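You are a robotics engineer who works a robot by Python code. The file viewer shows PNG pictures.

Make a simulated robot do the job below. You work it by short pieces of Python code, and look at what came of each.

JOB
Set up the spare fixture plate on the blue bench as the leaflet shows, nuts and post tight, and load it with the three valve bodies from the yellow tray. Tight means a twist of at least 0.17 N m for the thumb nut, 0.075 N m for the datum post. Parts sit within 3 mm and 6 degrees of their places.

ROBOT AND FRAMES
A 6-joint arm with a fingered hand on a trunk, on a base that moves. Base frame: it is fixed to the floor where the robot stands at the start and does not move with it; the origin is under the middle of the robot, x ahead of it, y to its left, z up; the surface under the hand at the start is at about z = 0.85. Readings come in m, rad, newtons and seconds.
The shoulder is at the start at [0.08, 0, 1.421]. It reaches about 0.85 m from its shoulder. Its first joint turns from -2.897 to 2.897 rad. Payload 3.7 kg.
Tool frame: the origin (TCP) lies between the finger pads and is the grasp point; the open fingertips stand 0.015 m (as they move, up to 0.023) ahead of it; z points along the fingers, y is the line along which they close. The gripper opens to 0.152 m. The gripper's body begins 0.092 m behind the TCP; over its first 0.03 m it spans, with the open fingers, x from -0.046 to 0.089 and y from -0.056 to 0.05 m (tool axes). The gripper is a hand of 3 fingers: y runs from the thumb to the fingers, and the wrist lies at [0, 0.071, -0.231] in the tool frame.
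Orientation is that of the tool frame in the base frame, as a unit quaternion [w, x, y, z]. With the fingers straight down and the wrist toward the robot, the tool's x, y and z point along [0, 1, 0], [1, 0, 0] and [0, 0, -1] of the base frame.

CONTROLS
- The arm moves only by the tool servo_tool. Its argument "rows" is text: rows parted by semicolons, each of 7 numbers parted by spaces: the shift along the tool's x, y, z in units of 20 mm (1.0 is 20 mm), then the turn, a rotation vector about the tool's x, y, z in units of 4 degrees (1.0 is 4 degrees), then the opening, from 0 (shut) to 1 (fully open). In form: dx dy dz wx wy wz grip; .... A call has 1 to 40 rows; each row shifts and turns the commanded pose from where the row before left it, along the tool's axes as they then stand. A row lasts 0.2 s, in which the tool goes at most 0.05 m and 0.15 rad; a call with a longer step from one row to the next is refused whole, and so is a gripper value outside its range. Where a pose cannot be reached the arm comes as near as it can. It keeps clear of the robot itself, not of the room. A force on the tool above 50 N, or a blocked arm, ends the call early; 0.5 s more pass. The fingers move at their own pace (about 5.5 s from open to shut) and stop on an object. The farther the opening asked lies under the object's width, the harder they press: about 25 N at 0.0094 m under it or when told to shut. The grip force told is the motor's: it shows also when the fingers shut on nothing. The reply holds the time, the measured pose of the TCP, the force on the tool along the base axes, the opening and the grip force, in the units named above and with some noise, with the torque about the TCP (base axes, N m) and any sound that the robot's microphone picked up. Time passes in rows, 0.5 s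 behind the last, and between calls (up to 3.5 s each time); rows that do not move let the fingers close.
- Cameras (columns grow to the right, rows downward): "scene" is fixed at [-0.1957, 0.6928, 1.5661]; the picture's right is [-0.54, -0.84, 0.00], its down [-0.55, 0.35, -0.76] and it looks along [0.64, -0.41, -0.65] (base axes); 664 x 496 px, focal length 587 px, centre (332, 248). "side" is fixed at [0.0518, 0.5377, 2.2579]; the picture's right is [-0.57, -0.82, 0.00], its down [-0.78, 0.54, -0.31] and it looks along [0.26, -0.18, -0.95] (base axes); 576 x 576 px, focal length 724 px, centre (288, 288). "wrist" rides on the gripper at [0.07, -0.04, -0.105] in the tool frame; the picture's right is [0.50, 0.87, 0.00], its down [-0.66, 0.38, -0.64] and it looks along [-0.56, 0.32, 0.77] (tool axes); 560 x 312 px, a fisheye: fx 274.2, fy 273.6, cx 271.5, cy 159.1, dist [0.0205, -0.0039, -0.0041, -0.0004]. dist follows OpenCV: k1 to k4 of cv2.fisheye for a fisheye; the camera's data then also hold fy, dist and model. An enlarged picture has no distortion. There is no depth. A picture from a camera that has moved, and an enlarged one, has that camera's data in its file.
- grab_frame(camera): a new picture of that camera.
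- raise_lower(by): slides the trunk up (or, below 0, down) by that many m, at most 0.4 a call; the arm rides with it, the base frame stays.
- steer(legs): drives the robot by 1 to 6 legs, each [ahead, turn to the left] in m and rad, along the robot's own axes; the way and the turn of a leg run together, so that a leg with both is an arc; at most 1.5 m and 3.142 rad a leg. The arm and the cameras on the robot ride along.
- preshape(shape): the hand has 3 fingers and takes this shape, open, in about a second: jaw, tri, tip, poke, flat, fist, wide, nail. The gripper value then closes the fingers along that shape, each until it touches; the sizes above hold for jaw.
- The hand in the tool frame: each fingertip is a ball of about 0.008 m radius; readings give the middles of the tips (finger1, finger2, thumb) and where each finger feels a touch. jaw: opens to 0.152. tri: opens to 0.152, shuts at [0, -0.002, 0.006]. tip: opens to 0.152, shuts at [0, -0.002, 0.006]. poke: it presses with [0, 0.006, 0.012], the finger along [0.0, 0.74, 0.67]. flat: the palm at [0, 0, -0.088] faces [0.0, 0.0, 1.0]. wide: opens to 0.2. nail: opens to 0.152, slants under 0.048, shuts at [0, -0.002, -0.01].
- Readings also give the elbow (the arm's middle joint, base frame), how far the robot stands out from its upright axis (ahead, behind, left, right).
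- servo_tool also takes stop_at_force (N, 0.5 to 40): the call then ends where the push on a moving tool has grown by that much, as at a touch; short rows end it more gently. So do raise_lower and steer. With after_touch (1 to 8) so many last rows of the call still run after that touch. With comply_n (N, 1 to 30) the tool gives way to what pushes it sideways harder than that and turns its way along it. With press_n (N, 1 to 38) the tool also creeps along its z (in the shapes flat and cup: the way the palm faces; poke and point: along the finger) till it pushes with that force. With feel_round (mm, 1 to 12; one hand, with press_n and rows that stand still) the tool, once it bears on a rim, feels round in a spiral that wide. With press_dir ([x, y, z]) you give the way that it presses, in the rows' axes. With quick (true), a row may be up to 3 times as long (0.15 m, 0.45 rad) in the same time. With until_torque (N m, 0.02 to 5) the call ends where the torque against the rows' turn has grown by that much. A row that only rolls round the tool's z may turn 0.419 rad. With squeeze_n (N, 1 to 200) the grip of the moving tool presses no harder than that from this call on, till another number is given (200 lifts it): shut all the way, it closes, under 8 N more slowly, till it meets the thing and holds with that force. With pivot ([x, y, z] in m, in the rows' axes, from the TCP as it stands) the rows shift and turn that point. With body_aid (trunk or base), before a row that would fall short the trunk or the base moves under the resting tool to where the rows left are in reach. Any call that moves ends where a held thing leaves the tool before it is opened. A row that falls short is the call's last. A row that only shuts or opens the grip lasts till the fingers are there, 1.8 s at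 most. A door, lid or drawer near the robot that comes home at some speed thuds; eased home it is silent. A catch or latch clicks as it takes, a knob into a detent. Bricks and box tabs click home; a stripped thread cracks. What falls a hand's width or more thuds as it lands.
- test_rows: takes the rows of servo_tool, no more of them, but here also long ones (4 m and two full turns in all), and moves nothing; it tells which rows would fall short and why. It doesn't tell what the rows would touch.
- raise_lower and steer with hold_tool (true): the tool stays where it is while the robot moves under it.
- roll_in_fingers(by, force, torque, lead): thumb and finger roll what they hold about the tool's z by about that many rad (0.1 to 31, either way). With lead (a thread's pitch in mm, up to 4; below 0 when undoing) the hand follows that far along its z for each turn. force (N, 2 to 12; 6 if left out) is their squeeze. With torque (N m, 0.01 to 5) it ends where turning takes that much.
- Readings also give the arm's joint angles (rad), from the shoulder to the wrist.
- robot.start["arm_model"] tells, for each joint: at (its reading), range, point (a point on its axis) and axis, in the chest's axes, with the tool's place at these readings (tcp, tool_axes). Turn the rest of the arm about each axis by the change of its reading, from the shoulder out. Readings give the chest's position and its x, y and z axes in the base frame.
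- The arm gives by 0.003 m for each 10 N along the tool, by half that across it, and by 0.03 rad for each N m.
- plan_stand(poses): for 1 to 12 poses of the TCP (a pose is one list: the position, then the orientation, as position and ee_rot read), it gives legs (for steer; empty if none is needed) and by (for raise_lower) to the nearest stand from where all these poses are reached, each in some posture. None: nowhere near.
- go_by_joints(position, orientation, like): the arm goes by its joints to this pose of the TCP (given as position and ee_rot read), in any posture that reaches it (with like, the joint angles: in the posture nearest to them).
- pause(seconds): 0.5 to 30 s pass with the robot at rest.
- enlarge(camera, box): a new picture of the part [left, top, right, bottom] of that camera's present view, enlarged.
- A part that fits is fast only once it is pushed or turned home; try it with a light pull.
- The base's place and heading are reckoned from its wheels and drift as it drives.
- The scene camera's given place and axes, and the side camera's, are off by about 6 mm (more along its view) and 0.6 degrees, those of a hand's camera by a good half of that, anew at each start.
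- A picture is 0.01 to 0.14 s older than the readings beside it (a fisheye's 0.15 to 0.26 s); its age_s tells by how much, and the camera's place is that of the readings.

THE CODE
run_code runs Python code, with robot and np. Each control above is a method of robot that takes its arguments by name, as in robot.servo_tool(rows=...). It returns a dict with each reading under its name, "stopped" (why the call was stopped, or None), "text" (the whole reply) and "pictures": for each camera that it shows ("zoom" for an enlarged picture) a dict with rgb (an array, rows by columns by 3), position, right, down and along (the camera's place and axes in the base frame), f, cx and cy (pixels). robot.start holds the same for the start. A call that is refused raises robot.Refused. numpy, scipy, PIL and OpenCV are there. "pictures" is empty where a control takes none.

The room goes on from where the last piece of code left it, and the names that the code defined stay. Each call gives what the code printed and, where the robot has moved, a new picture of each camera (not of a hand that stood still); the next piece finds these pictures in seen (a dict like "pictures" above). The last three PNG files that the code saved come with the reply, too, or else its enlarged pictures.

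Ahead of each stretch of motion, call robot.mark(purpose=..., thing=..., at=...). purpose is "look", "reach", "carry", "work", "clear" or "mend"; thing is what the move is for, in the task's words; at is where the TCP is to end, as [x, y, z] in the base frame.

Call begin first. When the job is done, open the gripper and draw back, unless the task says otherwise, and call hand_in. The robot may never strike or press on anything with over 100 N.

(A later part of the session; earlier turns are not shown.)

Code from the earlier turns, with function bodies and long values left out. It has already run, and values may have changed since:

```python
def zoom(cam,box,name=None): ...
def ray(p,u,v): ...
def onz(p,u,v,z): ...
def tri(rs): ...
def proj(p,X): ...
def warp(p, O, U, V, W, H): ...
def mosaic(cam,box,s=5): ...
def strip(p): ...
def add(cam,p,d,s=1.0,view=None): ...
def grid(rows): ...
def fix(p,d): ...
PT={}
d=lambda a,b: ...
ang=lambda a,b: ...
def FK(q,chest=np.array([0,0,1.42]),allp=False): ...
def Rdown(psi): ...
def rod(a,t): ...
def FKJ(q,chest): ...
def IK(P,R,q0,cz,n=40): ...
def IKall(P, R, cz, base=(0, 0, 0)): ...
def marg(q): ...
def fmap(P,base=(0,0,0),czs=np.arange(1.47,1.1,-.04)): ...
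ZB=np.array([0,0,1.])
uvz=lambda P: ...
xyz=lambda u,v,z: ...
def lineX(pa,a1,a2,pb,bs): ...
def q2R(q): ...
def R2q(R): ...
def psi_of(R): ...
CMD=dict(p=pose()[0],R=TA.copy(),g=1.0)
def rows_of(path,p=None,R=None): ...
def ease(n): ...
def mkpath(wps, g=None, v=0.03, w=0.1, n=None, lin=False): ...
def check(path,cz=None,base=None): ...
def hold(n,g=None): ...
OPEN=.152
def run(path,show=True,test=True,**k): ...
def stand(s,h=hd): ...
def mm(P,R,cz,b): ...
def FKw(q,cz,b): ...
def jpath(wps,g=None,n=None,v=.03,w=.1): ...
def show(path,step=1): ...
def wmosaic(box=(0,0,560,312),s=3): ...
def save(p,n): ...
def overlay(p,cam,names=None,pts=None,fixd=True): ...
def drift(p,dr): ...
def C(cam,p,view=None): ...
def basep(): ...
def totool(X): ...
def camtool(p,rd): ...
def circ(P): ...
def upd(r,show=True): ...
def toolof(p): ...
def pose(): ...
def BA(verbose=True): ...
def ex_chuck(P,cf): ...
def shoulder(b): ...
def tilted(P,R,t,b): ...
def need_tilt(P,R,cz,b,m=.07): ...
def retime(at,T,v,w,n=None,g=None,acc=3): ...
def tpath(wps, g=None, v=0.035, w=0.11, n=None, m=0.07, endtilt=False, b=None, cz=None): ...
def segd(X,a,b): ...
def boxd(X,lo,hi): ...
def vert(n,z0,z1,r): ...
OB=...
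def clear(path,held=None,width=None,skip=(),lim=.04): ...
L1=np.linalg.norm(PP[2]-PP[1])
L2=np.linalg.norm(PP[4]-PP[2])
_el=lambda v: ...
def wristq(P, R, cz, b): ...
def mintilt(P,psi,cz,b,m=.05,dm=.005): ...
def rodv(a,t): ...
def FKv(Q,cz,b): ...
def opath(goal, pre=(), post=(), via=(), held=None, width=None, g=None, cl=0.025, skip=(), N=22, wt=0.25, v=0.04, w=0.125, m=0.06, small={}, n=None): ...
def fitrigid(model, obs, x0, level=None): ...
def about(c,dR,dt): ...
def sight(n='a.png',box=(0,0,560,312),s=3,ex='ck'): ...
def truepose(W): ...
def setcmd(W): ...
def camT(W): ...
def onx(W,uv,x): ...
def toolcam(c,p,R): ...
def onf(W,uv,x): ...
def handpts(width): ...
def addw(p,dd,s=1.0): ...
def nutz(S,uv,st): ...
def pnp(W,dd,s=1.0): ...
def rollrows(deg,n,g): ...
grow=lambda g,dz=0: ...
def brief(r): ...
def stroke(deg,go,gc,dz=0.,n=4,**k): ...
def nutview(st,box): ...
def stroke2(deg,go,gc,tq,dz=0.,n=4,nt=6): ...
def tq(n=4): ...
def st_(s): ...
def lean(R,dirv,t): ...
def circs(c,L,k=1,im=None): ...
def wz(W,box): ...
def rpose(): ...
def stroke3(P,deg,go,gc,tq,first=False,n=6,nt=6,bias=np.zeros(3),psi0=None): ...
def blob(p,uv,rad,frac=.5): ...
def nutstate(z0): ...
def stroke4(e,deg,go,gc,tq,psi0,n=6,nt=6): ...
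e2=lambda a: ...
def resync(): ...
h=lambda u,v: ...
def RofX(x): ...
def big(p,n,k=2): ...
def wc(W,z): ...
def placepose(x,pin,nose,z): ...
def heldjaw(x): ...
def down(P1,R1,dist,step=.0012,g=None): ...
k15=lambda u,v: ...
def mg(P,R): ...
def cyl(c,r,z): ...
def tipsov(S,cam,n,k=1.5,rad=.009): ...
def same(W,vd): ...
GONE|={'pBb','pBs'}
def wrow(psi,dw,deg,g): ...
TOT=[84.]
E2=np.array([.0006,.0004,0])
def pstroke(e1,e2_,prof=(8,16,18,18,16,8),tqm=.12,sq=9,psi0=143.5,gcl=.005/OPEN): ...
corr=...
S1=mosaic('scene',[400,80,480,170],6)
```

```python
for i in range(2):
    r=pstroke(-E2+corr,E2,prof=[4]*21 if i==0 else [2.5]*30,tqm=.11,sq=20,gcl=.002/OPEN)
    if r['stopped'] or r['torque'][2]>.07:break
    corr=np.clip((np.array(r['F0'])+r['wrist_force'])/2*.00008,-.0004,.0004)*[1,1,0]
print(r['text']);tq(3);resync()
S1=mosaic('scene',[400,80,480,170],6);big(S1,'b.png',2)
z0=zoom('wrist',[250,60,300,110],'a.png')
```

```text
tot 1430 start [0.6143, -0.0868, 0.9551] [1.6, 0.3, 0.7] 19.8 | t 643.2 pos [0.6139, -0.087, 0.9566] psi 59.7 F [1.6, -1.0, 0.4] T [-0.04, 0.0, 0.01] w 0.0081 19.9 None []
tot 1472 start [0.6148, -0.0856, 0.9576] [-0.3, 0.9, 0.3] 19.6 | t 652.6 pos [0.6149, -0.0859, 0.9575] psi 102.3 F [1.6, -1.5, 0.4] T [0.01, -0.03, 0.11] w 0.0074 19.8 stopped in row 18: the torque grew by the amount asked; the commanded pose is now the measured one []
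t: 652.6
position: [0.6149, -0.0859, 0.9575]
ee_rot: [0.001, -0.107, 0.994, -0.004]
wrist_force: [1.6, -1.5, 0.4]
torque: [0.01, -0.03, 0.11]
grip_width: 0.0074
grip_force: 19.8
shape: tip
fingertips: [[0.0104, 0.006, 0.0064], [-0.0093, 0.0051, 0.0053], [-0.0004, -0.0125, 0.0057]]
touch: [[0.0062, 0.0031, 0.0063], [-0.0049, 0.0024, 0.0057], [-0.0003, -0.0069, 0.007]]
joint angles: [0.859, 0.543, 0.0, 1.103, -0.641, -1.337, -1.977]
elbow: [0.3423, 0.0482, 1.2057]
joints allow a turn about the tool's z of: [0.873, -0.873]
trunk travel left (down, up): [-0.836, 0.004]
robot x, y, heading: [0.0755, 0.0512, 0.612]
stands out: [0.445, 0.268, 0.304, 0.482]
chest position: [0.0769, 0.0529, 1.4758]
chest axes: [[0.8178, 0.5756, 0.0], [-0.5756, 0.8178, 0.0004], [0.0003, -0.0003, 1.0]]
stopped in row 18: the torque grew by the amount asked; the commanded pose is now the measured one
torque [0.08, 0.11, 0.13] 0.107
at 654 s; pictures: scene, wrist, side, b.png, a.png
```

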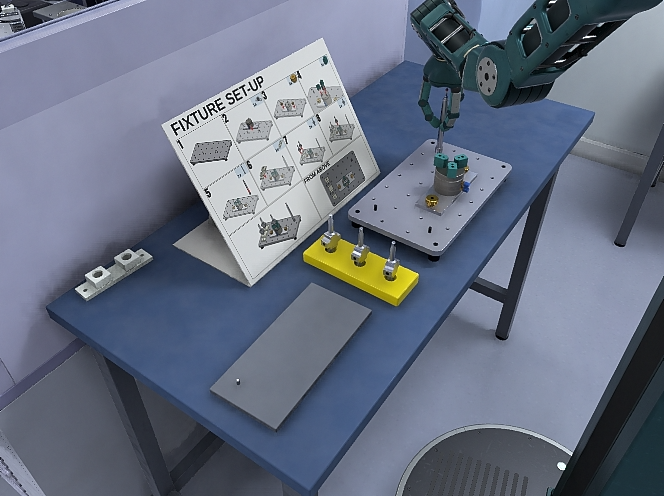

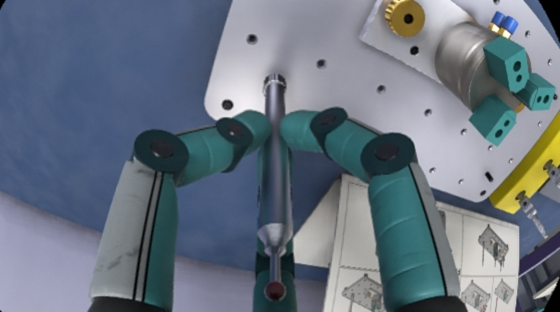

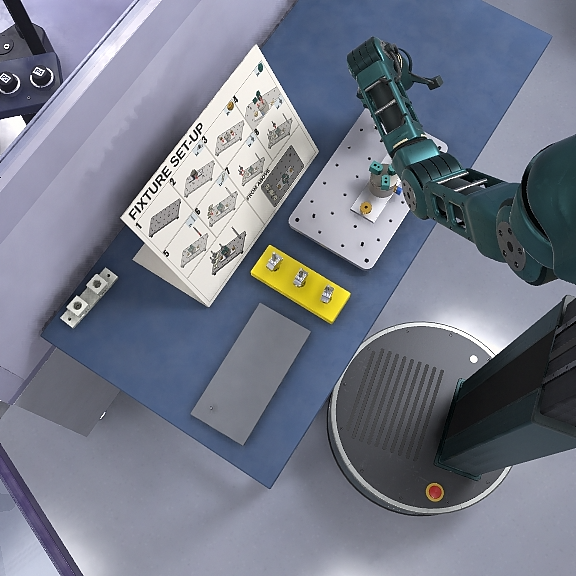

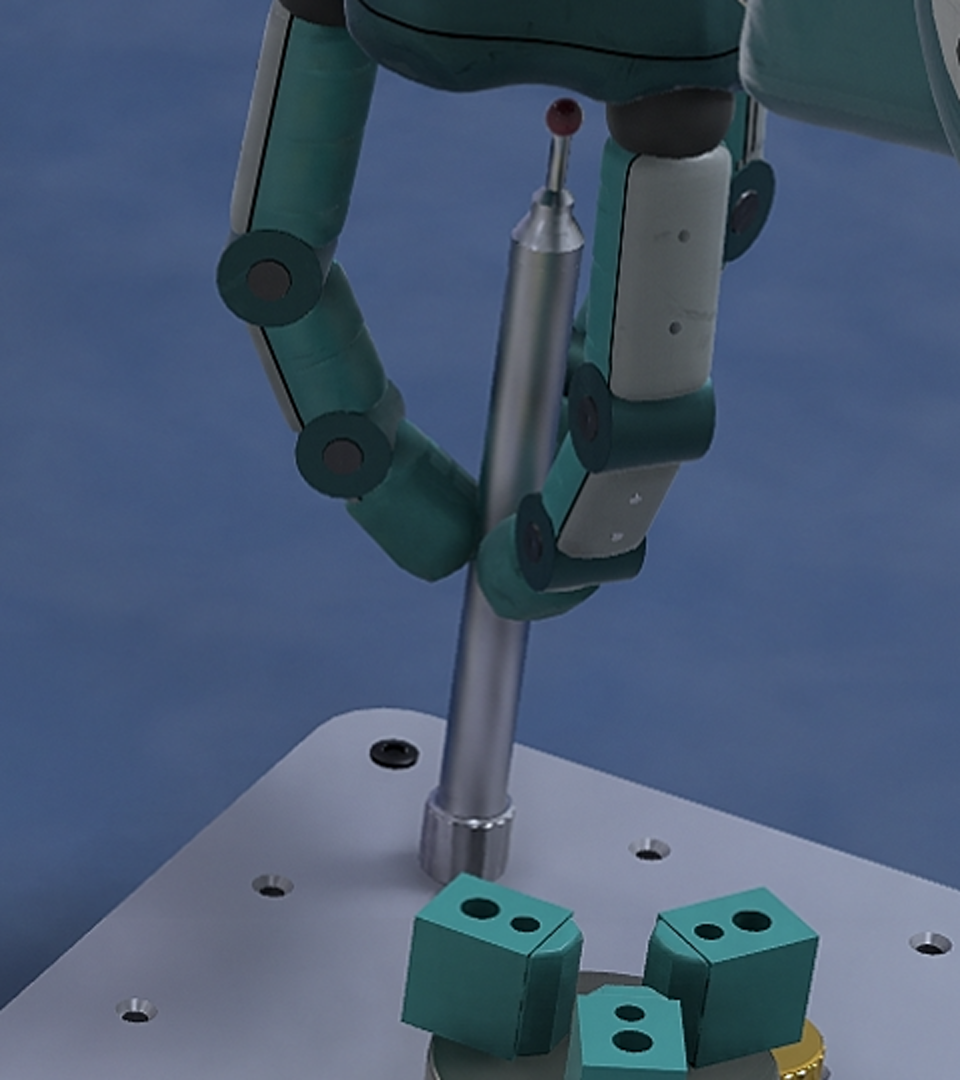

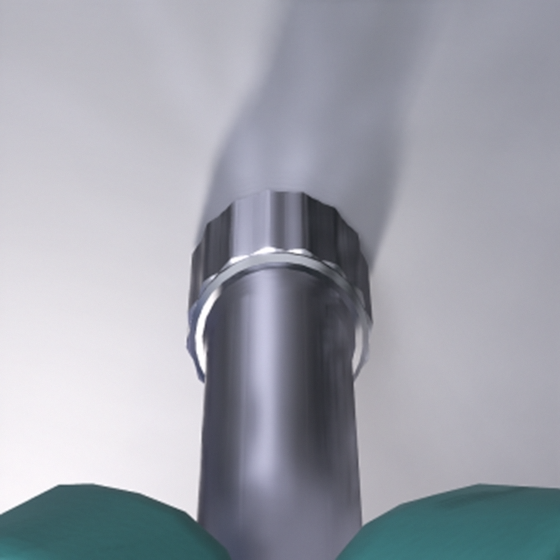

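```python
r=robot.servo_tool(rows=';'.join([wrow(0,[0,0,0],1.5,.002/OPEN)]*6),until_torque=.07);upd(r,False);brief(r)
tq(3);resync();CMD['g']=.002/OPEN
W=sight('a.png')
z0=zoom('wrist',[250,60,300,110],'b.png')
```

```text
t 655.9 pos [0.615, -0.086, 0.9575] psi 93.4 F [1.5, -2.1, 0.7] T [-0.03, 0.02, 0.18] w 0.0075 19.9 None []
torque [0.17, 0.15, 0.14] 0.153
at 657 s; pictures: scene, wrist, side, a.png, b.png
```

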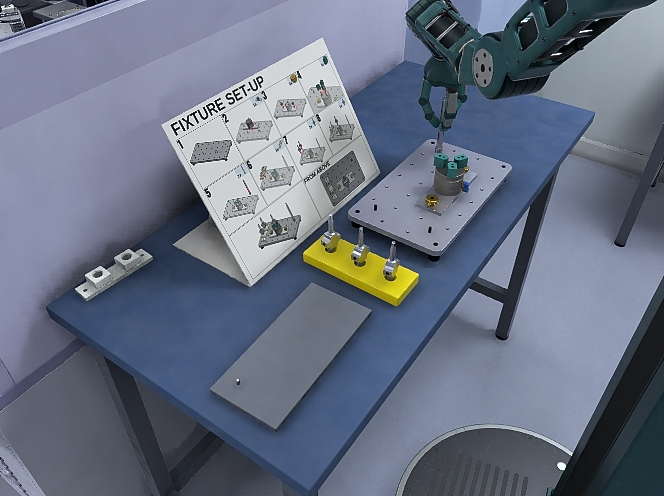

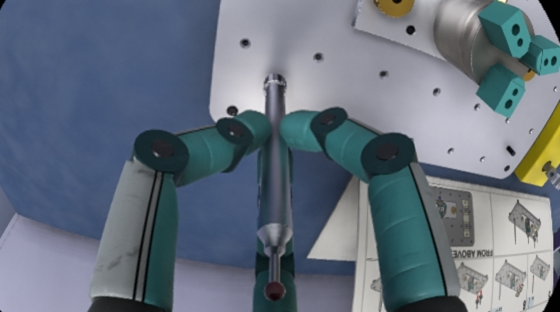

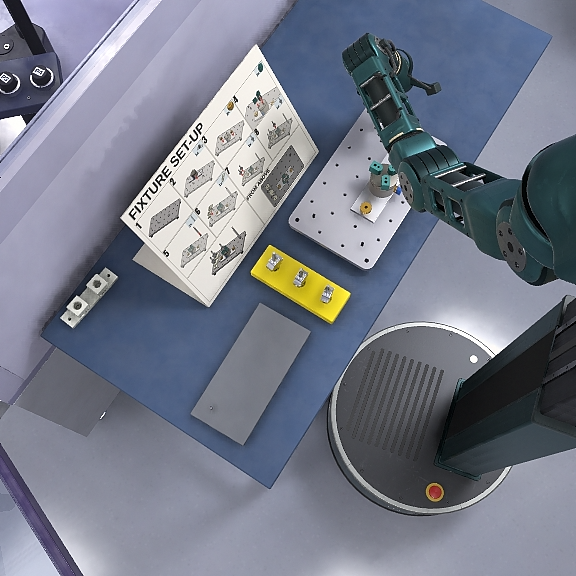

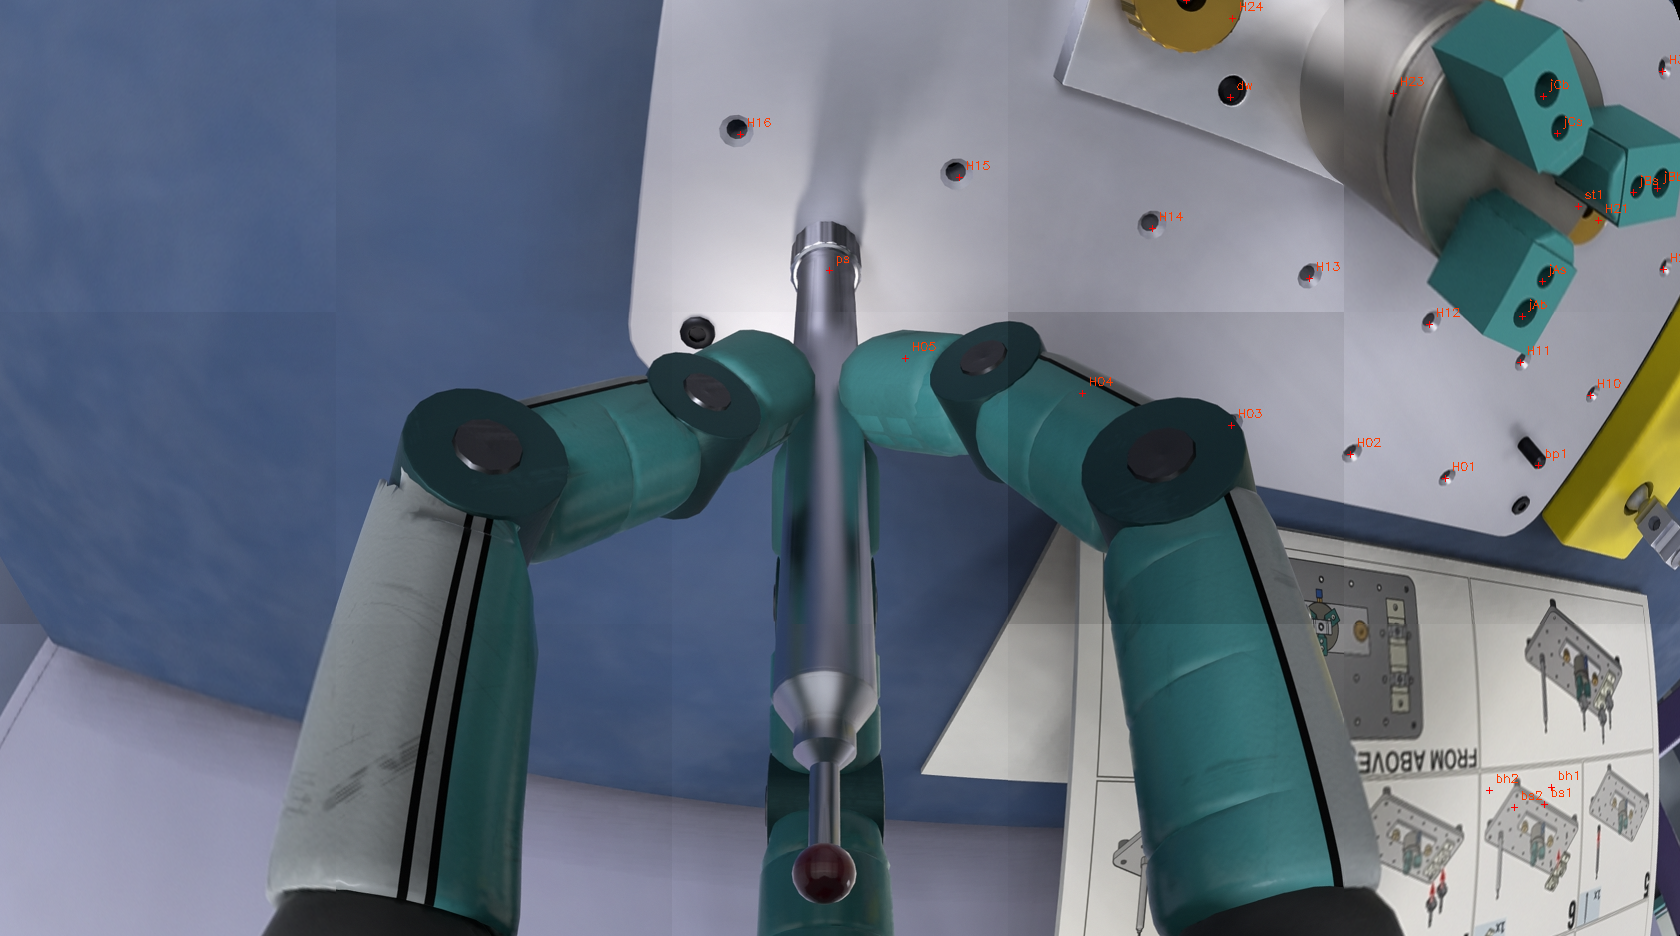

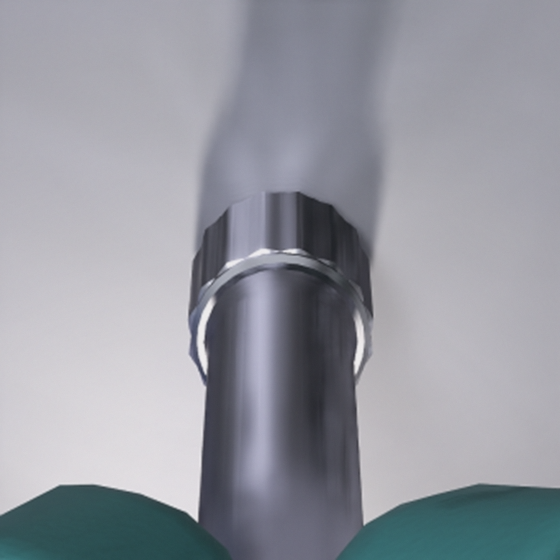

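```python
cw=pnp(W,{'H16':(736,131),'H15':(956,174),'H14':(1151,224),'H13':(1310,275),'H12':(1431,321),'H02':(1352,452),'H01':(1447,477),'H10':(1593,394),'jAb':(1525,312),'jAs':(1545,276),'jCb':(1547,89),'jCs':(1560,127)},3)
SB=mosaic('scene',[50,225,180,325],6);big(SB,'a.png',1.5)
SD=mosaic('side',[35,240,145,350],6);big(SD,'b.png',1.5)
SV=mosaic('side',[240,200,380,335],6);big(SV,'c.png',1.5)
print([uvz(PT[k]).round(4) for k in('bh1','bs1','bs2','bh2','bp1','bp2','v1t','v2t','v3t')])
```

```text
pnp max res 1.4 vd [ 0.0008  0.0003  0.0015 -0.0003 -0.0006  0.0013] tool [ 0.6145 -0.0893  0.9561] psi 93.12 z [ 0.0031 -0.0091 -1.    ]
[array([0.8352, 0.3811, 0.8587]), array([0.8326, 0.3521, 0.8756]), array([0.8278, 0.2945, 0.8755]), array([0.8256, 0.2654, 0.8587]), array([ 0.5372, -0.0625,  0.8943]), array([ 0.4214, -0.0626,  0.8946]), array([0.5477, 0.0694, 0.9501]), array([0.4856, 0.0696, 0.95  ]), array([0.4235, 0.0697, 0.9501])]
at 657 s; pictures: a.png, b.png, c.png
```

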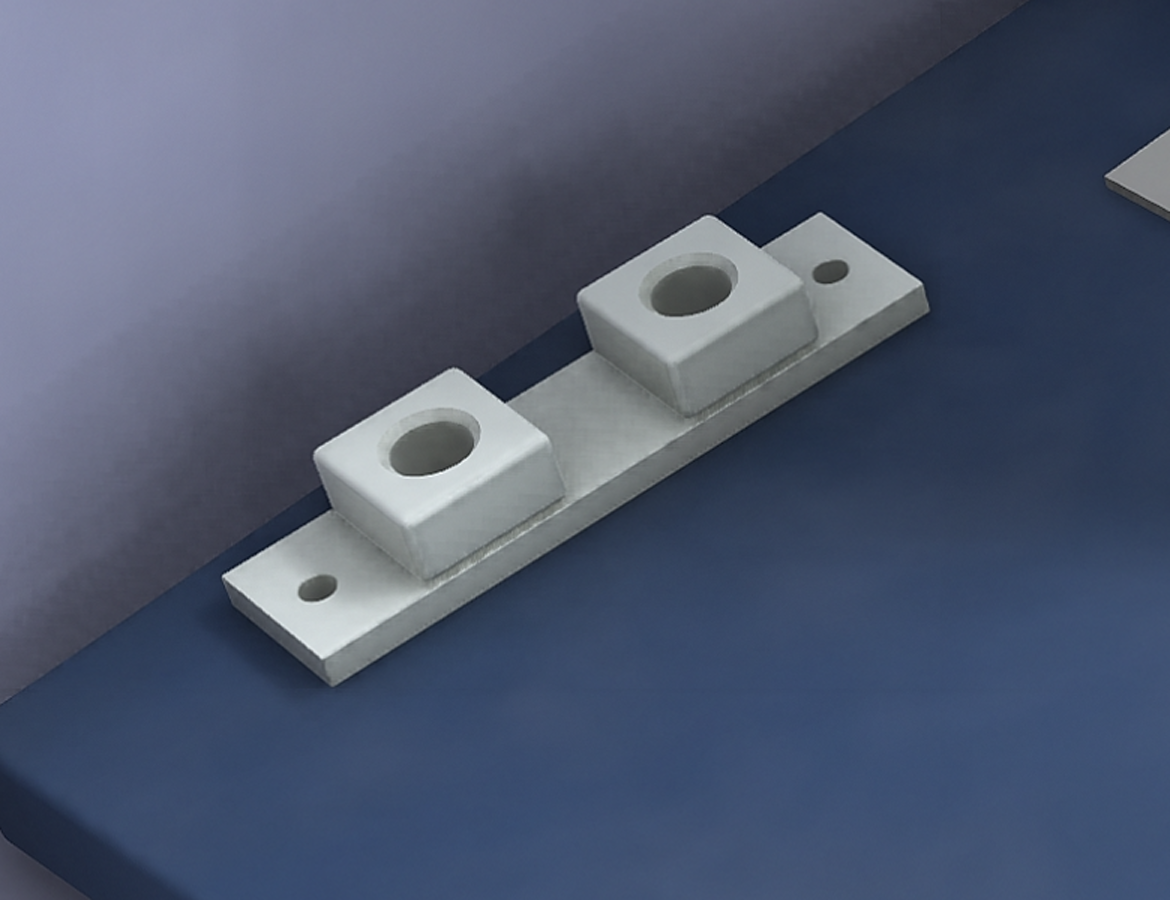

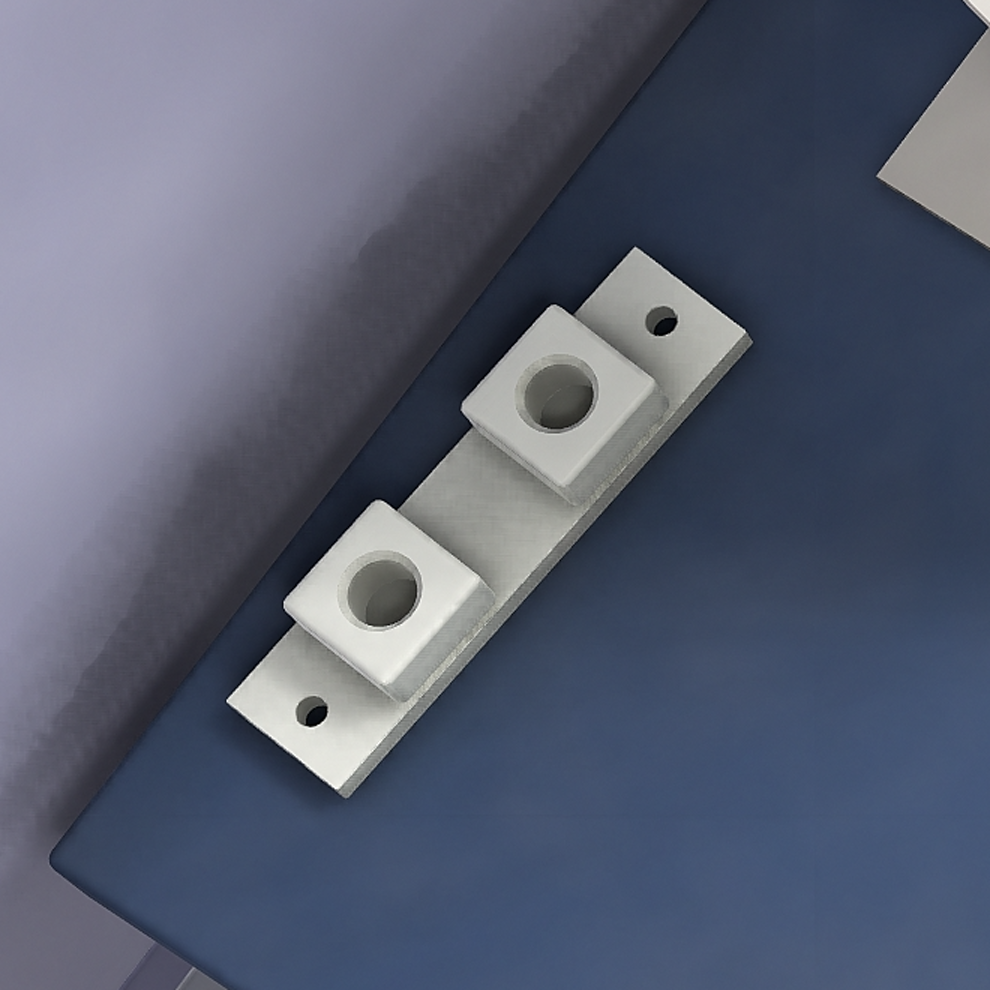

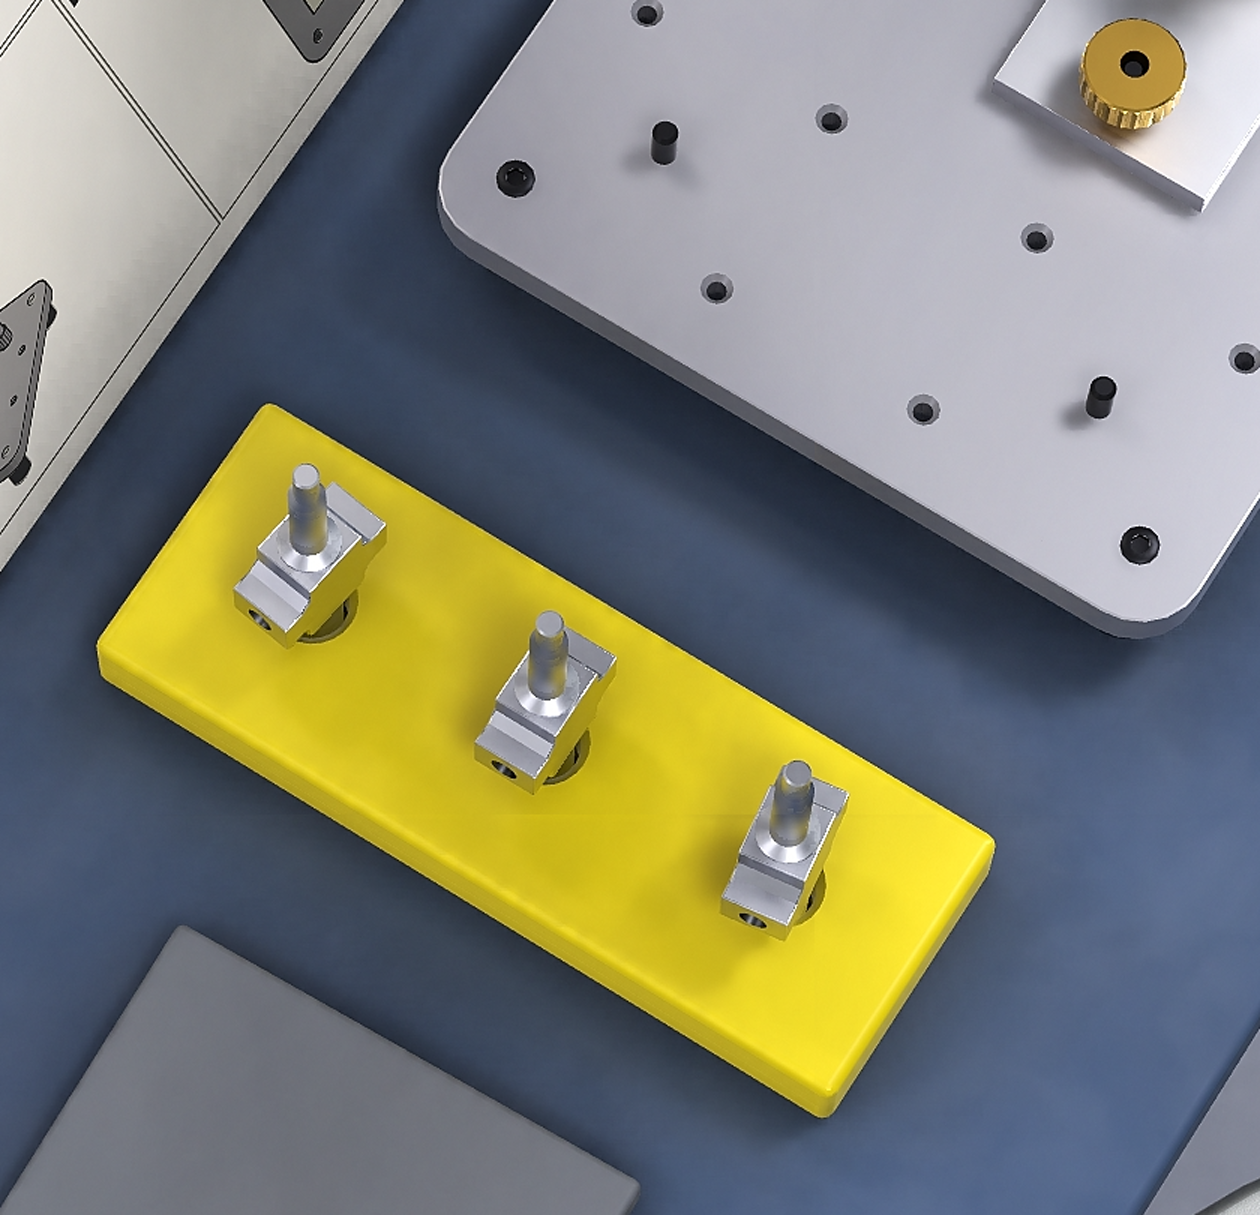

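```python
cs=C('scene',SB);cd=C('side',SD)
bc=(PT['bh1']+PT['bh2'])/2;ba=ang('bh2','bh1');print(ba,bc)
Rb=rod(ZB,np.radians(ba))
for a,b_ in[((222,577),(226,701)),((821,212),(636,247)),((922,283),(746,333)),((323,659),(338,792)),((333,686),(346,799)),((312,452),(283,605)),((454,366),(378,498)),((550,438),(481,579)),((408,528),(385,686)),((576,293),(461,408)),((709,213),(554,303)),((804,281),(657,382)),((673,365),(563,489)),((318,589),(311,711)),((831,272),(661,321)),((429,442),(380,591)),((689,286),(557,393))]:
    X,e=tri([ray(cs,*k15(*a)),ray(cd,*k15(*b_))]);print((Rb.T@(X-bc*[1,1,0])*1000).round(1),e)
print(L1,L2,shoulder(basep()),basep())
PT['ball']=np.r_[PT['ps'][:2],.8826+.1462];GONE.discard('ball');GONE.add('ps')
OB['post']=lambda X,f1=vert('ball',.88,1.004,.0065),f2=vert('ball',1.,1.029,.0035):np.minimum(f1(X),f2(X))
for nm,G,psi in[('c1',PT['bs1']+.003*e2(ba),ba+60),('a2',PT['bs2']+.003*e2(ba-90),ba+30),("a'",PT['bs2']-.003*e2(ba-90),ba+90)]:
  for ln in(0,6,10,15):
    R=lean(Rdown(psi),e2(ba+90),ln);G=np.r_[G[:2],.8735];print(nm,ln,end=' ');clear([(G,R,0)],width=.044,skip=('table',),lim=.05)
```

```text
107.5248547307638 [0.6456 0.6142 0.8587]
[ 67.9 -16.8 858.4] [0.0, 0.0]
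[-67.7 -16.3 858.9] [0.0001, 0.0001]
[-67.4  17.5 859.3] [0.0001, 0.0001]
[ 68.1  17.7 859.3] [0.0001, 0.0001]
[ 68.   17.1 851.6] [0.0001, 0.0001]
[ 44.6 -14.8 875.1] [0.0001, 0.0001]
[ 13.5 -15.2 874.9] [0.0002, 0.0002]
[ 13.4  15.7 874.5] [0.0, 0.0]
[ 44.3  15.4 873.8] [0.0002, 0.0002]
[-13.4 -14.6 875.5] [0.0001, 0.0001]
[-44.4 -15.1 875. ] [0.0002, 0.0002]
[-44.6  15.6 874.4] [0.0002, 0.0002]
[-13.5  16.1 874.4] [0.0002, 0.0002]
[ 58.   -0.3 858.3] [0.0, 0.0]
[-58.    0.1 858.7] [0.0, 0.0]
[ 29.1   0.2 875.5] [0.0001, 0.0001]
[-29.1  -0.3 874.6] [0.0001, 0.0001]
0.3431222231217326 0.2639503551806665 [0.1418 0.0972 0.    ] (np.float64(0.07624294245921481), np.float64(0.05138674466860545), np.float64(0.6095020263374787))
c1 0 clearance {'wall': (-0.006, 0, 31)}
c1 6 clearance {'wall': (-0.001, 0, 31)}
c1 10 clearance {'wall': (0.003, 0, 31)}
c1 15 clearance {'wall': (0.008, 0, 31)}
a2 0 clearance {'wall': (0.007, 0, 36)}
a2 6 clearance {'wall': (0.016, 0, 19), 'leaflet': (0.049, 0, 40)}
a2 10 clearance {'wall': (0.019, 0, 19), 'leaflet': (0.045, 0, 40)}
a2 15 clearance {'wall': (0.023, 0, 15), 'leaflet': (0.041, 0, 40)}
a' 0 clearance {'wall': (-0.008, 0, 31), 'leaflet': (0.044, 0, 39)}
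a' 6 clearance {'wall': (-0.003, 0, 31), 'leaflet': (0.048, 0, 38)}
a' 10 clearance {'wall': (0.001, 0, 31), 'leaflet': (0.048, 0, 38)}
a' 15 clearance {'wall': (0.006, 0, 31), 'leaflet': (0.049, 0, 38)}
at 657 s; pictures: none, as the robot has not moved
```

```python
pc=(PT['bp1']+PT['bp2'])/2;pa_=ang('bp2','bp1');print(pa_,pc)
dRb=rod(ZB,np.radians(pa_-ba))
for nm,k in[('block1','bs1'),('block2','bs2')]:
  for ln in(6,):
    R=lean(Rdown(ba+30),e2(ba+90),ln);G=np.r_[PT[k][:2],.875]
    print(nm,ln,'pick (grasp, +35mm)')
    for s in(.19,.21,.23,.25,.27):
        print(s,' '.join(f'{cz:.2f}:'+mm(G,R,cz,stand(s))+'/'+mm(G+[0,0,.035],R,cz,stand(s)) for cz in(1.42,1.38,1.34,1.30,1.26)))
    Gp=np.r_[(pc+dRb@(G-bc))[:2],.875+.0326];Rp=dRb@R
    print('place')
    for s in(.25,.2,.15,.09,.05,.0,-.04):
        print(s,' '.join(f'{cz:.2f}:'+mm(Gp,Rp,cz,stand(s))+'/'+mm(Gp+[0,0,.03],Rp,cz,stand(s)) for cz in(1.475,1.42,1.38,1.34)))
```

```text
22.346305265890305 [0.4672 0.124  0.8944]
block1 6 pick (grasp, +35mm)
0.19 1.42:  -  /  -   1.38:  -  /  -   1.34:  -  /  -   1.30:  -  /  -   1.26:  -  /  -  
0.21 1.42:  -  /  -   1.38:  -  /  -   1.34:  -  /  -   1.30:  -  /  -   1.26:  -  /  -  
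0.23 1.42:  -  /  -   1.38:  -  /  -   1.34:  -  /  -   1.30:  -  /  -   1.26:  -  / 0.34
0.25 1.42:  -  /  -   1.38:  -  /  -   1.34:  -  /  -   1.30: 0.29/ 0.31 1.26: 0.29/ 0.20
0.27 1.42:  -  /  -   1.38:  -  / 0.32 1.34: 0.40/ 0.32 1.30: 0.30/ 0.21 1.26: 0.20/ 0.12
place
0.25 1.48:-0.10/-0.19 1.42:-0.26/-0.34 1.38:-0.36/-0.43 1.34:-0.45/-0.51
0.2 1.48:-0.14/-0.23 1.42:-0.30/-0.38 1.38:-0.41/-0.48 1.34:-0.50/-0.55
0.15 1.48:-0.15/-0.24 1.42:-0.32/-0.40 1.38:-0.42/-0.49 1.34:-0.51/-0.57
0.09 1.48:-0.12/-0.22 1.42:-0.29/-0.37 1.38:-0.40/-0.47 1.34:-0.50/-0.56
0.05 1.48:-0.06/-0.17 1.42:-0.25/-0.34 1.38:-0.36/-0.44 1.34:-0.46/-0.53
0.0 1.48: 0.12/-0.04 1.42:-0.14/-0.25 1.38:-0.28/-0.36 1.34:-0.39/-0.46
-0.04 1.48:  -  /  -   1.42: 0.06/-0.11 1.38:-0.15/-0.25 1.34:-0.29/-0.37
block2 6 pick (grasp, +35mm)
0.19 1.42:  -  /  -   1.38:  -  /  -   1.34:  -  /  -   1.30:  -  /  -   1.26:  -  / 0.34
0.21 1.42:  -  /  -   1.38:  -  /  -   1.34:  -  /  -   1.30:  -  / 0.39 1.26: 0.37/ 0.28
0.23 1.42:  -  /  -   1.38:  -  / 0.31 1.34: 0.40/ 0.40 1.30: 0.38/ 0.28 1.26: 0.27/ 0.19
0.25 1.42:  -  / 0.28 1.38: 0.39/ 0.43 1.34: 0.41/ 0.31 1.30: 0.29/ 0.21 1.26: 0.20/ 0.13
0.27 1.42:  -  / 0.48 1.38: 0.46/ 0.35 1.34: 0.33/ 0.24 1.30: 0.23/ 0.15 1.26: 0.14/ 0.07
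place
0.25 1.48:-0.03/-0.12 1.42:-0.19/-0.27 1.38:-0.30/-0.38 1.34:-0.40/-0.46
0.2 1.48:-0.12/-0.21 1.42:-0.28/-0.36 1.38:-0.38/-0.46 1.34:-0.48/-0.53
0.15 1.48:-0.17/-0.25 1.42:-0.32/-0.41 1.38:-0.43/-0.50 1.34:-0.52/-0.57
0.09 1.48:-0.18/-0.27 1.42:-0.34/-0.42 1.38:-0.45/-0.52 1.34:-0.54/-0.59
0.05 1.48:-0.16/-0.25 1.42:-0.33/-0.41 1.38:-0.43/-0.51 1.34:-0.53/-0.59
0.0 1.48:-0.09/-0.20 1.42:-0.28/-0.37 1.38:-0.39/-0.47 1.34:-0.49/-0.56
-0.04 1.48: 0.01/-0.12 1.42:-0.21/-0.30 1.38:-0.33/-0.41 1.34:-0.44/-0.51
at 657 s; pictures: none, as the robot has not moved
```

```python
def arc(b,l,t):
    x,y,a=b
    if abs(t)<1e-6:return (x+l*np.cos(a),y+l*np.sin(a),a)
    r=l/t;return (x+r*(np.sin(a+t)-np.sin(a)),y-r*(np.cos(a+t)-np.cos(a)),a+t)
bsh=lambda x,y:(x-.08,y,0)
for k,ln,l2 in[('bs2',5,0),('bs2',5,3),('bs1',5,0),('bs1',5,3)]:
    R=lean(lean(Rdown(ba+30),e2(ba+90),ln),e2(ba+180),l2);G=np.r_[PT[k][:2],.875]
    Gp=np.r_[(pc+dRb@(G-bc))[:2],.875+.0326];Rp=dRb@R;print(k,ln,l2,Gp)
    xs=np.arange(.0,.29,.04);print('      ',' '.join(f'{x:11.2f}' for x in xs))
    for y in(.26,.22,.18,.14,.10):print(f'{y:.2f}  ',' '.join(mm(Gp,Rp,1.475,bsh(x,y))+'/'+mm(Gp+[0,0,.025],Rp,1.475,bsh(x,y)) for x in xs))
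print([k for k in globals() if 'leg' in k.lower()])
sd=C('side',seen['side']);sc2=C('scene',seen['scene'])
print(uvz(onz(sd,270,488,.85)),uvz(onz(sd,551,37,.85)),uvz(onz(sd,41,335,.85)))
```

```text
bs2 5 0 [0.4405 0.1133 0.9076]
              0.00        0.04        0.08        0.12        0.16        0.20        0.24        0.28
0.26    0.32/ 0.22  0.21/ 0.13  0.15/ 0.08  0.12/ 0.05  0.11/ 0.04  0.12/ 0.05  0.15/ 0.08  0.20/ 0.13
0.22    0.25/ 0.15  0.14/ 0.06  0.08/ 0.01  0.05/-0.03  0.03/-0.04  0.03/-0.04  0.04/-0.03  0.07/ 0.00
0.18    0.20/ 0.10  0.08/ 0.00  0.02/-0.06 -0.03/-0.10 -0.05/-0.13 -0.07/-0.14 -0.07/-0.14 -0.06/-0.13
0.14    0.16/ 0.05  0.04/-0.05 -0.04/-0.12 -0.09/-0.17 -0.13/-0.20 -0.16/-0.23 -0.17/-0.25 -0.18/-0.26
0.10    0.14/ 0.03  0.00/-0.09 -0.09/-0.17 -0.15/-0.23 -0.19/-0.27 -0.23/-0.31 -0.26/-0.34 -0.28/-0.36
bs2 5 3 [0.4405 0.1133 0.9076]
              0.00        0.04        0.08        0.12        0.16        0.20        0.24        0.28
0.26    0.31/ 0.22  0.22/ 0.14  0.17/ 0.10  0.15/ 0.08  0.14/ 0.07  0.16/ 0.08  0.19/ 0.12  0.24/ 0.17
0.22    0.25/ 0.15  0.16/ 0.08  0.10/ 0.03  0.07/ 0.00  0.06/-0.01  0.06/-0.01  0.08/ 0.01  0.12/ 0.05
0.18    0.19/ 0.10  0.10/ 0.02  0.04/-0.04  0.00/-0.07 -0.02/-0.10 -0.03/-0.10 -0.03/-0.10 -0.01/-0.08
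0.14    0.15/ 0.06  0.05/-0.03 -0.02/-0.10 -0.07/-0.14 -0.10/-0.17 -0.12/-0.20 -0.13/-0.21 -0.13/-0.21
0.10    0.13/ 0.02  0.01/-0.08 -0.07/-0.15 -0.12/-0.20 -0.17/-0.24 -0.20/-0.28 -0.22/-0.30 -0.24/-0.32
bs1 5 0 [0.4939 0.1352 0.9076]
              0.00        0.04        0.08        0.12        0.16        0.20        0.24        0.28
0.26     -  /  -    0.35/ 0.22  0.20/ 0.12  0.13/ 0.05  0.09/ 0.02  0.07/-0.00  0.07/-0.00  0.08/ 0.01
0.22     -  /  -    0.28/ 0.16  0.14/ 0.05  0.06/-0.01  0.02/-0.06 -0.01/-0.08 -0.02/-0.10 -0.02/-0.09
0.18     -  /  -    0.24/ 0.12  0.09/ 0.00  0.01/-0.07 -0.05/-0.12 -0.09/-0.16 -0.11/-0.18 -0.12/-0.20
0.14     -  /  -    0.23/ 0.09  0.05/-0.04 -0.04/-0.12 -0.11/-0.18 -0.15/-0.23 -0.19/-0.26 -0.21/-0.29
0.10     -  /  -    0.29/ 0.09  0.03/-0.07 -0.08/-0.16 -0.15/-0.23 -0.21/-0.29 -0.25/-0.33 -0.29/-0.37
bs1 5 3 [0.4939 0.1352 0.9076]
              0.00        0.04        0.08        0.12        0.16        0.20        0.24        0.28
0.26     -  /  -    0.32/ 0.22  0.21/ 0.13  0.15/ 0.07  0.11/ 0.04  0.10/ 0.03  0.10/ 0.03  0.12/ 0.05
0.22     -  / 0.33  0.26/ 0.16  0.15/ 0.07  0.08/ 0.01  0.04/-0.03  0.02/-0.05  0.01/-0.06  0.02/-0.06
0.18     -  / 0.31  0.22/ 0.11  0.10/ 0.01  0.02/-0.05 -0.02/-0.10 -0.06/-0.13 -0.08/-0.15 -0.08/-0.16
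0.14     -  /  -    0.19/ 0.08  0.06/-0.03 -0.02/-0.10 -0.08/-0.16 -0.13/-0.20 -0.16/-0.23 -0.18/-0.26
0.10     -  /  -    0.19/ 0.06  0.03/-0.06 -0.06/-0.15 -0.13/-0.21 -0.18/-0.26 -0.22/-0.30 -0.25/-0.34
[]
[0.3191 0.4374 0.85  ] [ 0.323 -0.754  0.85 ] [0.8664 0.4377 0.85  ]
at 657 s; pictures: none, as the robot has not moved
```

```python
def bardist(P,R,w):
    S=handpts(w);S=np.vstack([np.linspace(S[12*i],S[12*i+3],12) for i in range(3)]);S[:,3]=.0092
    X=(P+S[:,:3]@R.T-bc*[1,1,0])@Rb;z0=.8507
    out={}
    for n,lo,hi in[('base',[-.068,-.017,z0],[.068,.017,z0+.008]),('b1',[.0145,-.0145,z0],[.0435,.0145,z0+.0225]),('b2',[-.0435,-.0145,z0],[-.0145,.0145,z0+.0225])]:
        out[n]=((boxd(X,lo,hi)-S[:,3]-(0 if n=='base' else .0015)).reshape(3,12).min(1)*1000).round(1).tolist()
    return out,((X[::12]-[0,0,z0])*1000).round(1).tolist()
for k,ln,l2,off in[('bs2',5,0,-.001),('bs2',5,2,-.001),('bs2',5,2,0),('bs1',5,0,-.001)]:
    R=lean(lean(Rdown(ba+30),e2(ba+90),ln),e2(ba+180),l2);T=np.r_[PT[k][:2],.8507+.0195]+off*e2(ba-90);G=T-R[:,2]*.006
    for w in(.046,.040):print(k,ln,l2,off,w,*bardist(G,R,w))
big(mosaic('scene',[40,330,340,496],3),'a.png',1.3);big(mosaic('scene',[440,170,640,370],3),'b.png',1.5)
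print(uvz(onz(sc2,502,337,0)),uvz(onz(sc2,173,496,0.)))
```

```text
bs2 5 0 -0.001 0.046 {'base': [8.3, 3.7, 3.7], 'b1': [36.1, 2.4, 59.5], 'b2': [6.9, 1.8, 1.5]} [[-28.8, 32.1, 16.8], [-2.0, -14.2, 20.9], [-55.7, -14.2, 20.9]]
bs2 5 0 -0.001 0.04 {'base': [5.9, 3.5, 3.5], 'b1': [35.0, 4.1, 56.9], 'b2': [3.9, -0.8, -1.1]} [[-28.8, 29.1, 17.1], [-4.6, -12.7, 20.7], [-53.1, -12.7, 20.7]]
bs2 5 2 -0.001 0.046 {'base': [8.3, 4.6, 2.7], 'b1': [36.0, 3.2, 59.5], 'b2': [6.9, 1.8, 1.5]} [[-28.7, 32.1, 16.8], [-2.0, -14.2, 21.8], [-55.7, -14.2, 19.9]]
bs2 5 2 -0.001 0.04 {'base': [5.9, 4.4, 2.7], 'b1': [34.9, 5.0, 56.9], 'b2': [3.9, -0.8, -1.1]} [[-28.7, 29.1, 17.1], [-4.6, -12.7, 21.6], [-53.1, -12.7, 19.9]]
bs2 5 2 0 0.046 {'base': [7.4, 4.6, 2.7], 'b1': [35.6, 3.4, 59.5], 'b2': [5.9, 1.8, 1.5]} [[-28.7, 31.1, 16.8], [-2.0, -15.2, 21.8], [-55.7, -15.2, 19.9]]
bs2 5 2 0 0.04 {'base': [5.2, 4.4, 2.7], 'b1': [34.6, 5.1, 56.9], 'b2': [2.9, -0.8, -1.1]} [[-28.7, 28.1, 17.1], [-4.6, -13.7, 21.6], [-53.1, -13.7, 19.9]]
bs1 5 0 -0.001 0.046 {'base': [8.3, 3.7, 3.7], 'b1': [6.9, 1.6, 1.7], 'b2': [36.2, 59.6, 4.6]} [[29.0, 32.1, 16.8], [55.8, -14.2, 20.9], [2.1, -14.2, 20.9]]
bs1 5 0 -0.001 0.04 {'base': [6.0, 3.5, 3.5], 'b1': [4.0, -1.0, -0.9], 'b2': [35.2, 57.0, 6.9]} [[29.0, 29.2, 17.1], [53.2, -12.7, 20.7], [4.7, -12.7, 20.7]]
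[ 0.3779 -0.7047  0.    ] [0.8876 0.3419 0.    ]
at 657 s; pictures: a.png, b.png
```

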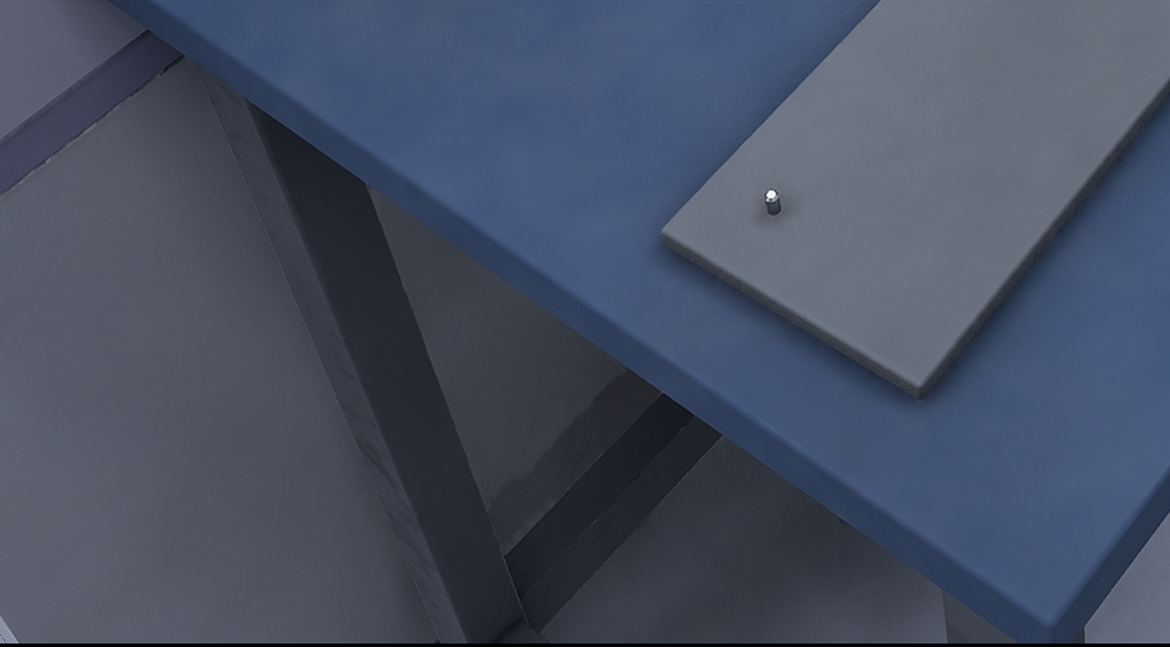

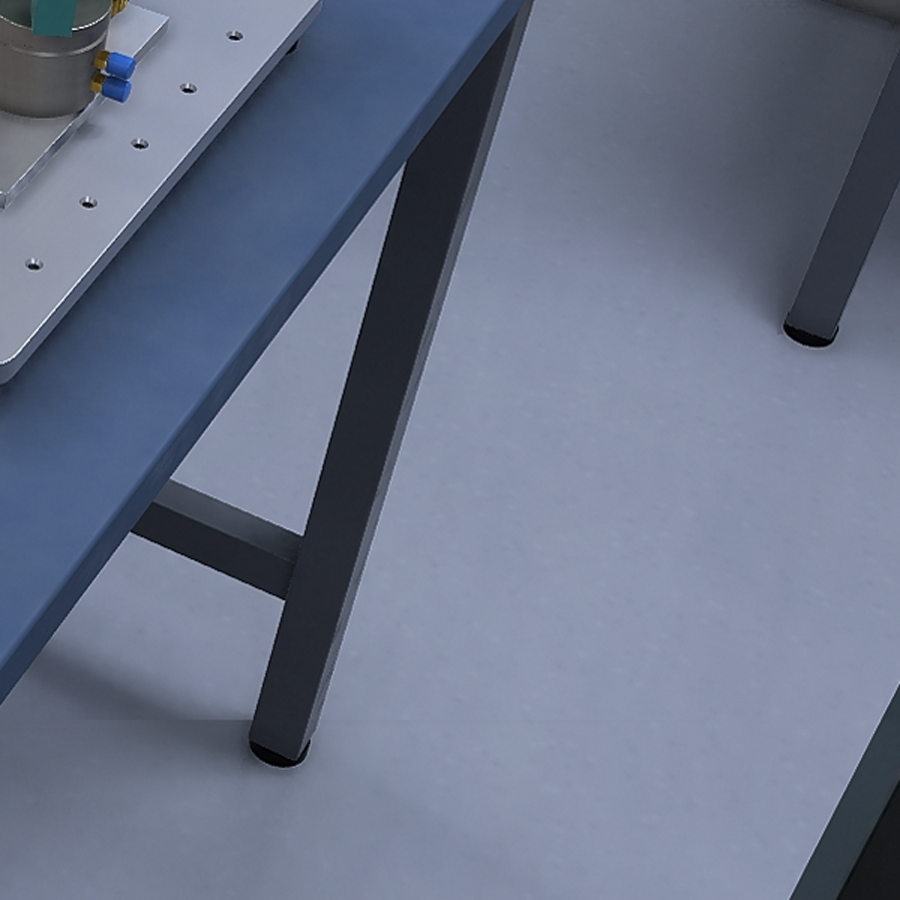

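```python
for k,ln in[('bs1',6),('bs1',9),('bs2',7)]:
    R=lean(Rdown(ba+45),e2(ba+105),ln);T=np.r_[PT[k][:2],.8507+.0197-.0136*np.sin(np.radians(ln))]+.003*e2(ba-135);G=T-R[:,2]*.006
    for w in(.048,.039):print(k,ln,w,*bardist(G,R,w));clear([(G,R,0)],width=w,skip=('table',),lim=.06)
    for s in(.19,.21,.23,.25):
        print(s,' '.join(f'{cz:.2f}:'+mm(G,R,cz,stand(s))+'/'+mm(G+[0,0,.035],R,cz,stand(s)) for cz in(1.38,1.34,1.30,1.26)))
    Gp=np.r_[(pc+dRb@(G-bc))[:2],G[2]+.0326];Rp=dRb@R
    print('place',Gp,' '.join(f'{s:.2f}:'+mm(Gp,Rp,1.475,stand(s))+'/'+mm(Gp+[0,0,.02],Rp,1.475,stand(s)) for s in(.09,.06,.03,.0,-.02)))
    clear([(Gp,Rp,0)],width=.05,skip=('table',),lim=.06)
```

```text
bs1 6 0.048 {'base': [4.6, 2.8, 4.9], 'b1': [3.7, 3.5, 3.6], 'b2': [25.4, 61.5, 9.8]} [[18.6, 28.9, 14.9], [57.7, -10.1, 20.0], [4.2, -24.4, 20.0]]
clearance {'wall': (0.007, 0, 31)}
bs1 6 0.039 {'base': [1.4, 2.5, 3.3], 'b1': [-0.6, -0.8, -0.9], 'b2': [25.0, 57.2, 11.0]} [[19.8, 24.6, 15.4], [53.4, -8.9, 19.7], [7.4, -21.2, 19.7]]
clearance {'wall': (0.009, 0, 31)}
0.19 1.38:  -  /  -   1.34:  -  /  -   1.30:  -  /  -   1.26:  -  /  -  
0.21 1.38:  -  /  -   1.34:  -  /  -   1.30:  -  /  -   1.26:  -  / 0.50
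0.23 1.38:  -  /  -   1.34:  -  / 0.39 1.30: 0.44/ 0.48 1.26: 0.47/ 0.38
0.25 1.38:  -  / 0.45 1.34: 0.50/ 0.50 1.30: 0.48/ 0.39 1.26: 0.38/ 0.30
place [0.4924 0.133  0.9075] 0.09:-0.01/-0.07 0.06: 0.02/-0.05 0.03: 0.06/-0.01 0.00: 0.14/ 0.05 -0.02: 0.23/ 0.12
clearance {'valves': (0.051, 0, 7), 'st1': (0.029, 0, 25), 'bp1': (0.003, 0, 12), 'bp2': (0.055, 0, 25), 'chuck': (0.022, 0, 24)}
bs1 9 0.048 {'base': [3.3, 2.9, 4.9], 'b1': [3.5, 3.5, 3.5], 'b2': [25.4, 61.5, 9.5]} [[18.7, 28.7, 12.6], [57.7, -10.0, 20.1], [4.2, -24.3, 20.1]]
clearance {'wall': (0.01, 0, 31)}
bs1 9 0.039 {'base': [-0.1, 2.5, 3.2], 'b1': [-0.8, -0.8, -1.0], 'b2': [25.0, 57.2, 10.8]} [[19.8, 24.4, 13.3], [53.4, -8.8, 19.7], [7.4, -21.1, 19.7]]
clearance {'wall': (0.012, 0, 31)}
0.19 1.38:  -  /  -   1.34:  -  /  -   1.30:  -  /  -   1.26:  -  /  -  
0.21 1.38:  -  /  -   1.34:  -  /  -   1.30:  -  / 0.50 1.26: 0.53/ 0.47
0.23 1.38:  -  /  -   1.34:  -  / 0.59 1.30: 0.57/ 0.47 1.26: 0.46/ 0.37
0.25 1.38:  -  / 0.62 1.34: 0.60/ 0.49 1.30: 0.48/ 0.39 1.26: 0.38/ 0.30
place [0.4922 0.1332 0.9068] 0.09:-0.01/-0.06 0.06: 0.02/-0.04 0.03: 0.06/-0.00 0.00: 0.13/ 0.05 -0.02: 0.22/ 0.12
clearance {'valves': (0.047, 0, 7), 'st1': (0.029, 0, 25), 'bp1': (0.003, 0, 12), 'bp2': (0.054, 0, 25), 'chuck': (0.022, 0, 24)}
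bs2 7 0.048 {'base': [4.1, 2.8, 4.9], 'b1': [44.8, -0.0, 58.1], 'b2': [3.6, 3.7, 3.4]} [[-39.2, 28.8, 14.1], [-0.1, -10.0, 20.0], [-53.6, -24.4, 20.0]]
clearance {'wall': (0.013, 0, 31)}
bs2 7 0.039 {'base': [0.8, 2.5, 3.3], 'b1': [42.7, 3.0, 54.6], 'b2': [-0.7, -0.6, -1.1]} [[-38.0, 24.5, 14.7], [-4.4, -8.9, 19.7], [-50.4, -21.2, 19.7]]
clearance {'wall': (0.015, 0, 31)}
0.19 1.38:  -  /  -   1.34:  -  / 0.42 1.30: 0.46/ 0.56 1.26: 0.54/ 0.45
0.21 1.38:  -  / 0.49 1.34: 0.53/ 0.58 1.30: 0.56/ 0.47 1.26: 0.45/ 0.37
0.23 1.38: 0.53/ 0.61 1.34: 0.60/ 0.49 1.30: 0.48/ 0.39 1.26: 0.38/ 0.31
0.25 1.38: 0.65/ 0.54 1.34: 0.52/ 0.43 1.30: 0.42/ 0.34 1.26: 0.32/ 0.25
place [0.4389 0.1111 0.9073] 0.09:-0.05/-0.11 0.06:-0.05/-0.10 0.03:-0.03/-0.09 0.00:-0.00/-0.06 -0.02: 0.03/-0.04
clearance {'valves': (0.05, 0, 7), 'st1': (0.03, 0, 24), 'bp1': (0.04, 0, 15), 'bp2': (0.016, 0, 24), 'chuck': (0.022, 0, 24)}
at 657 s; pictures: none, as the robot has not moved
```

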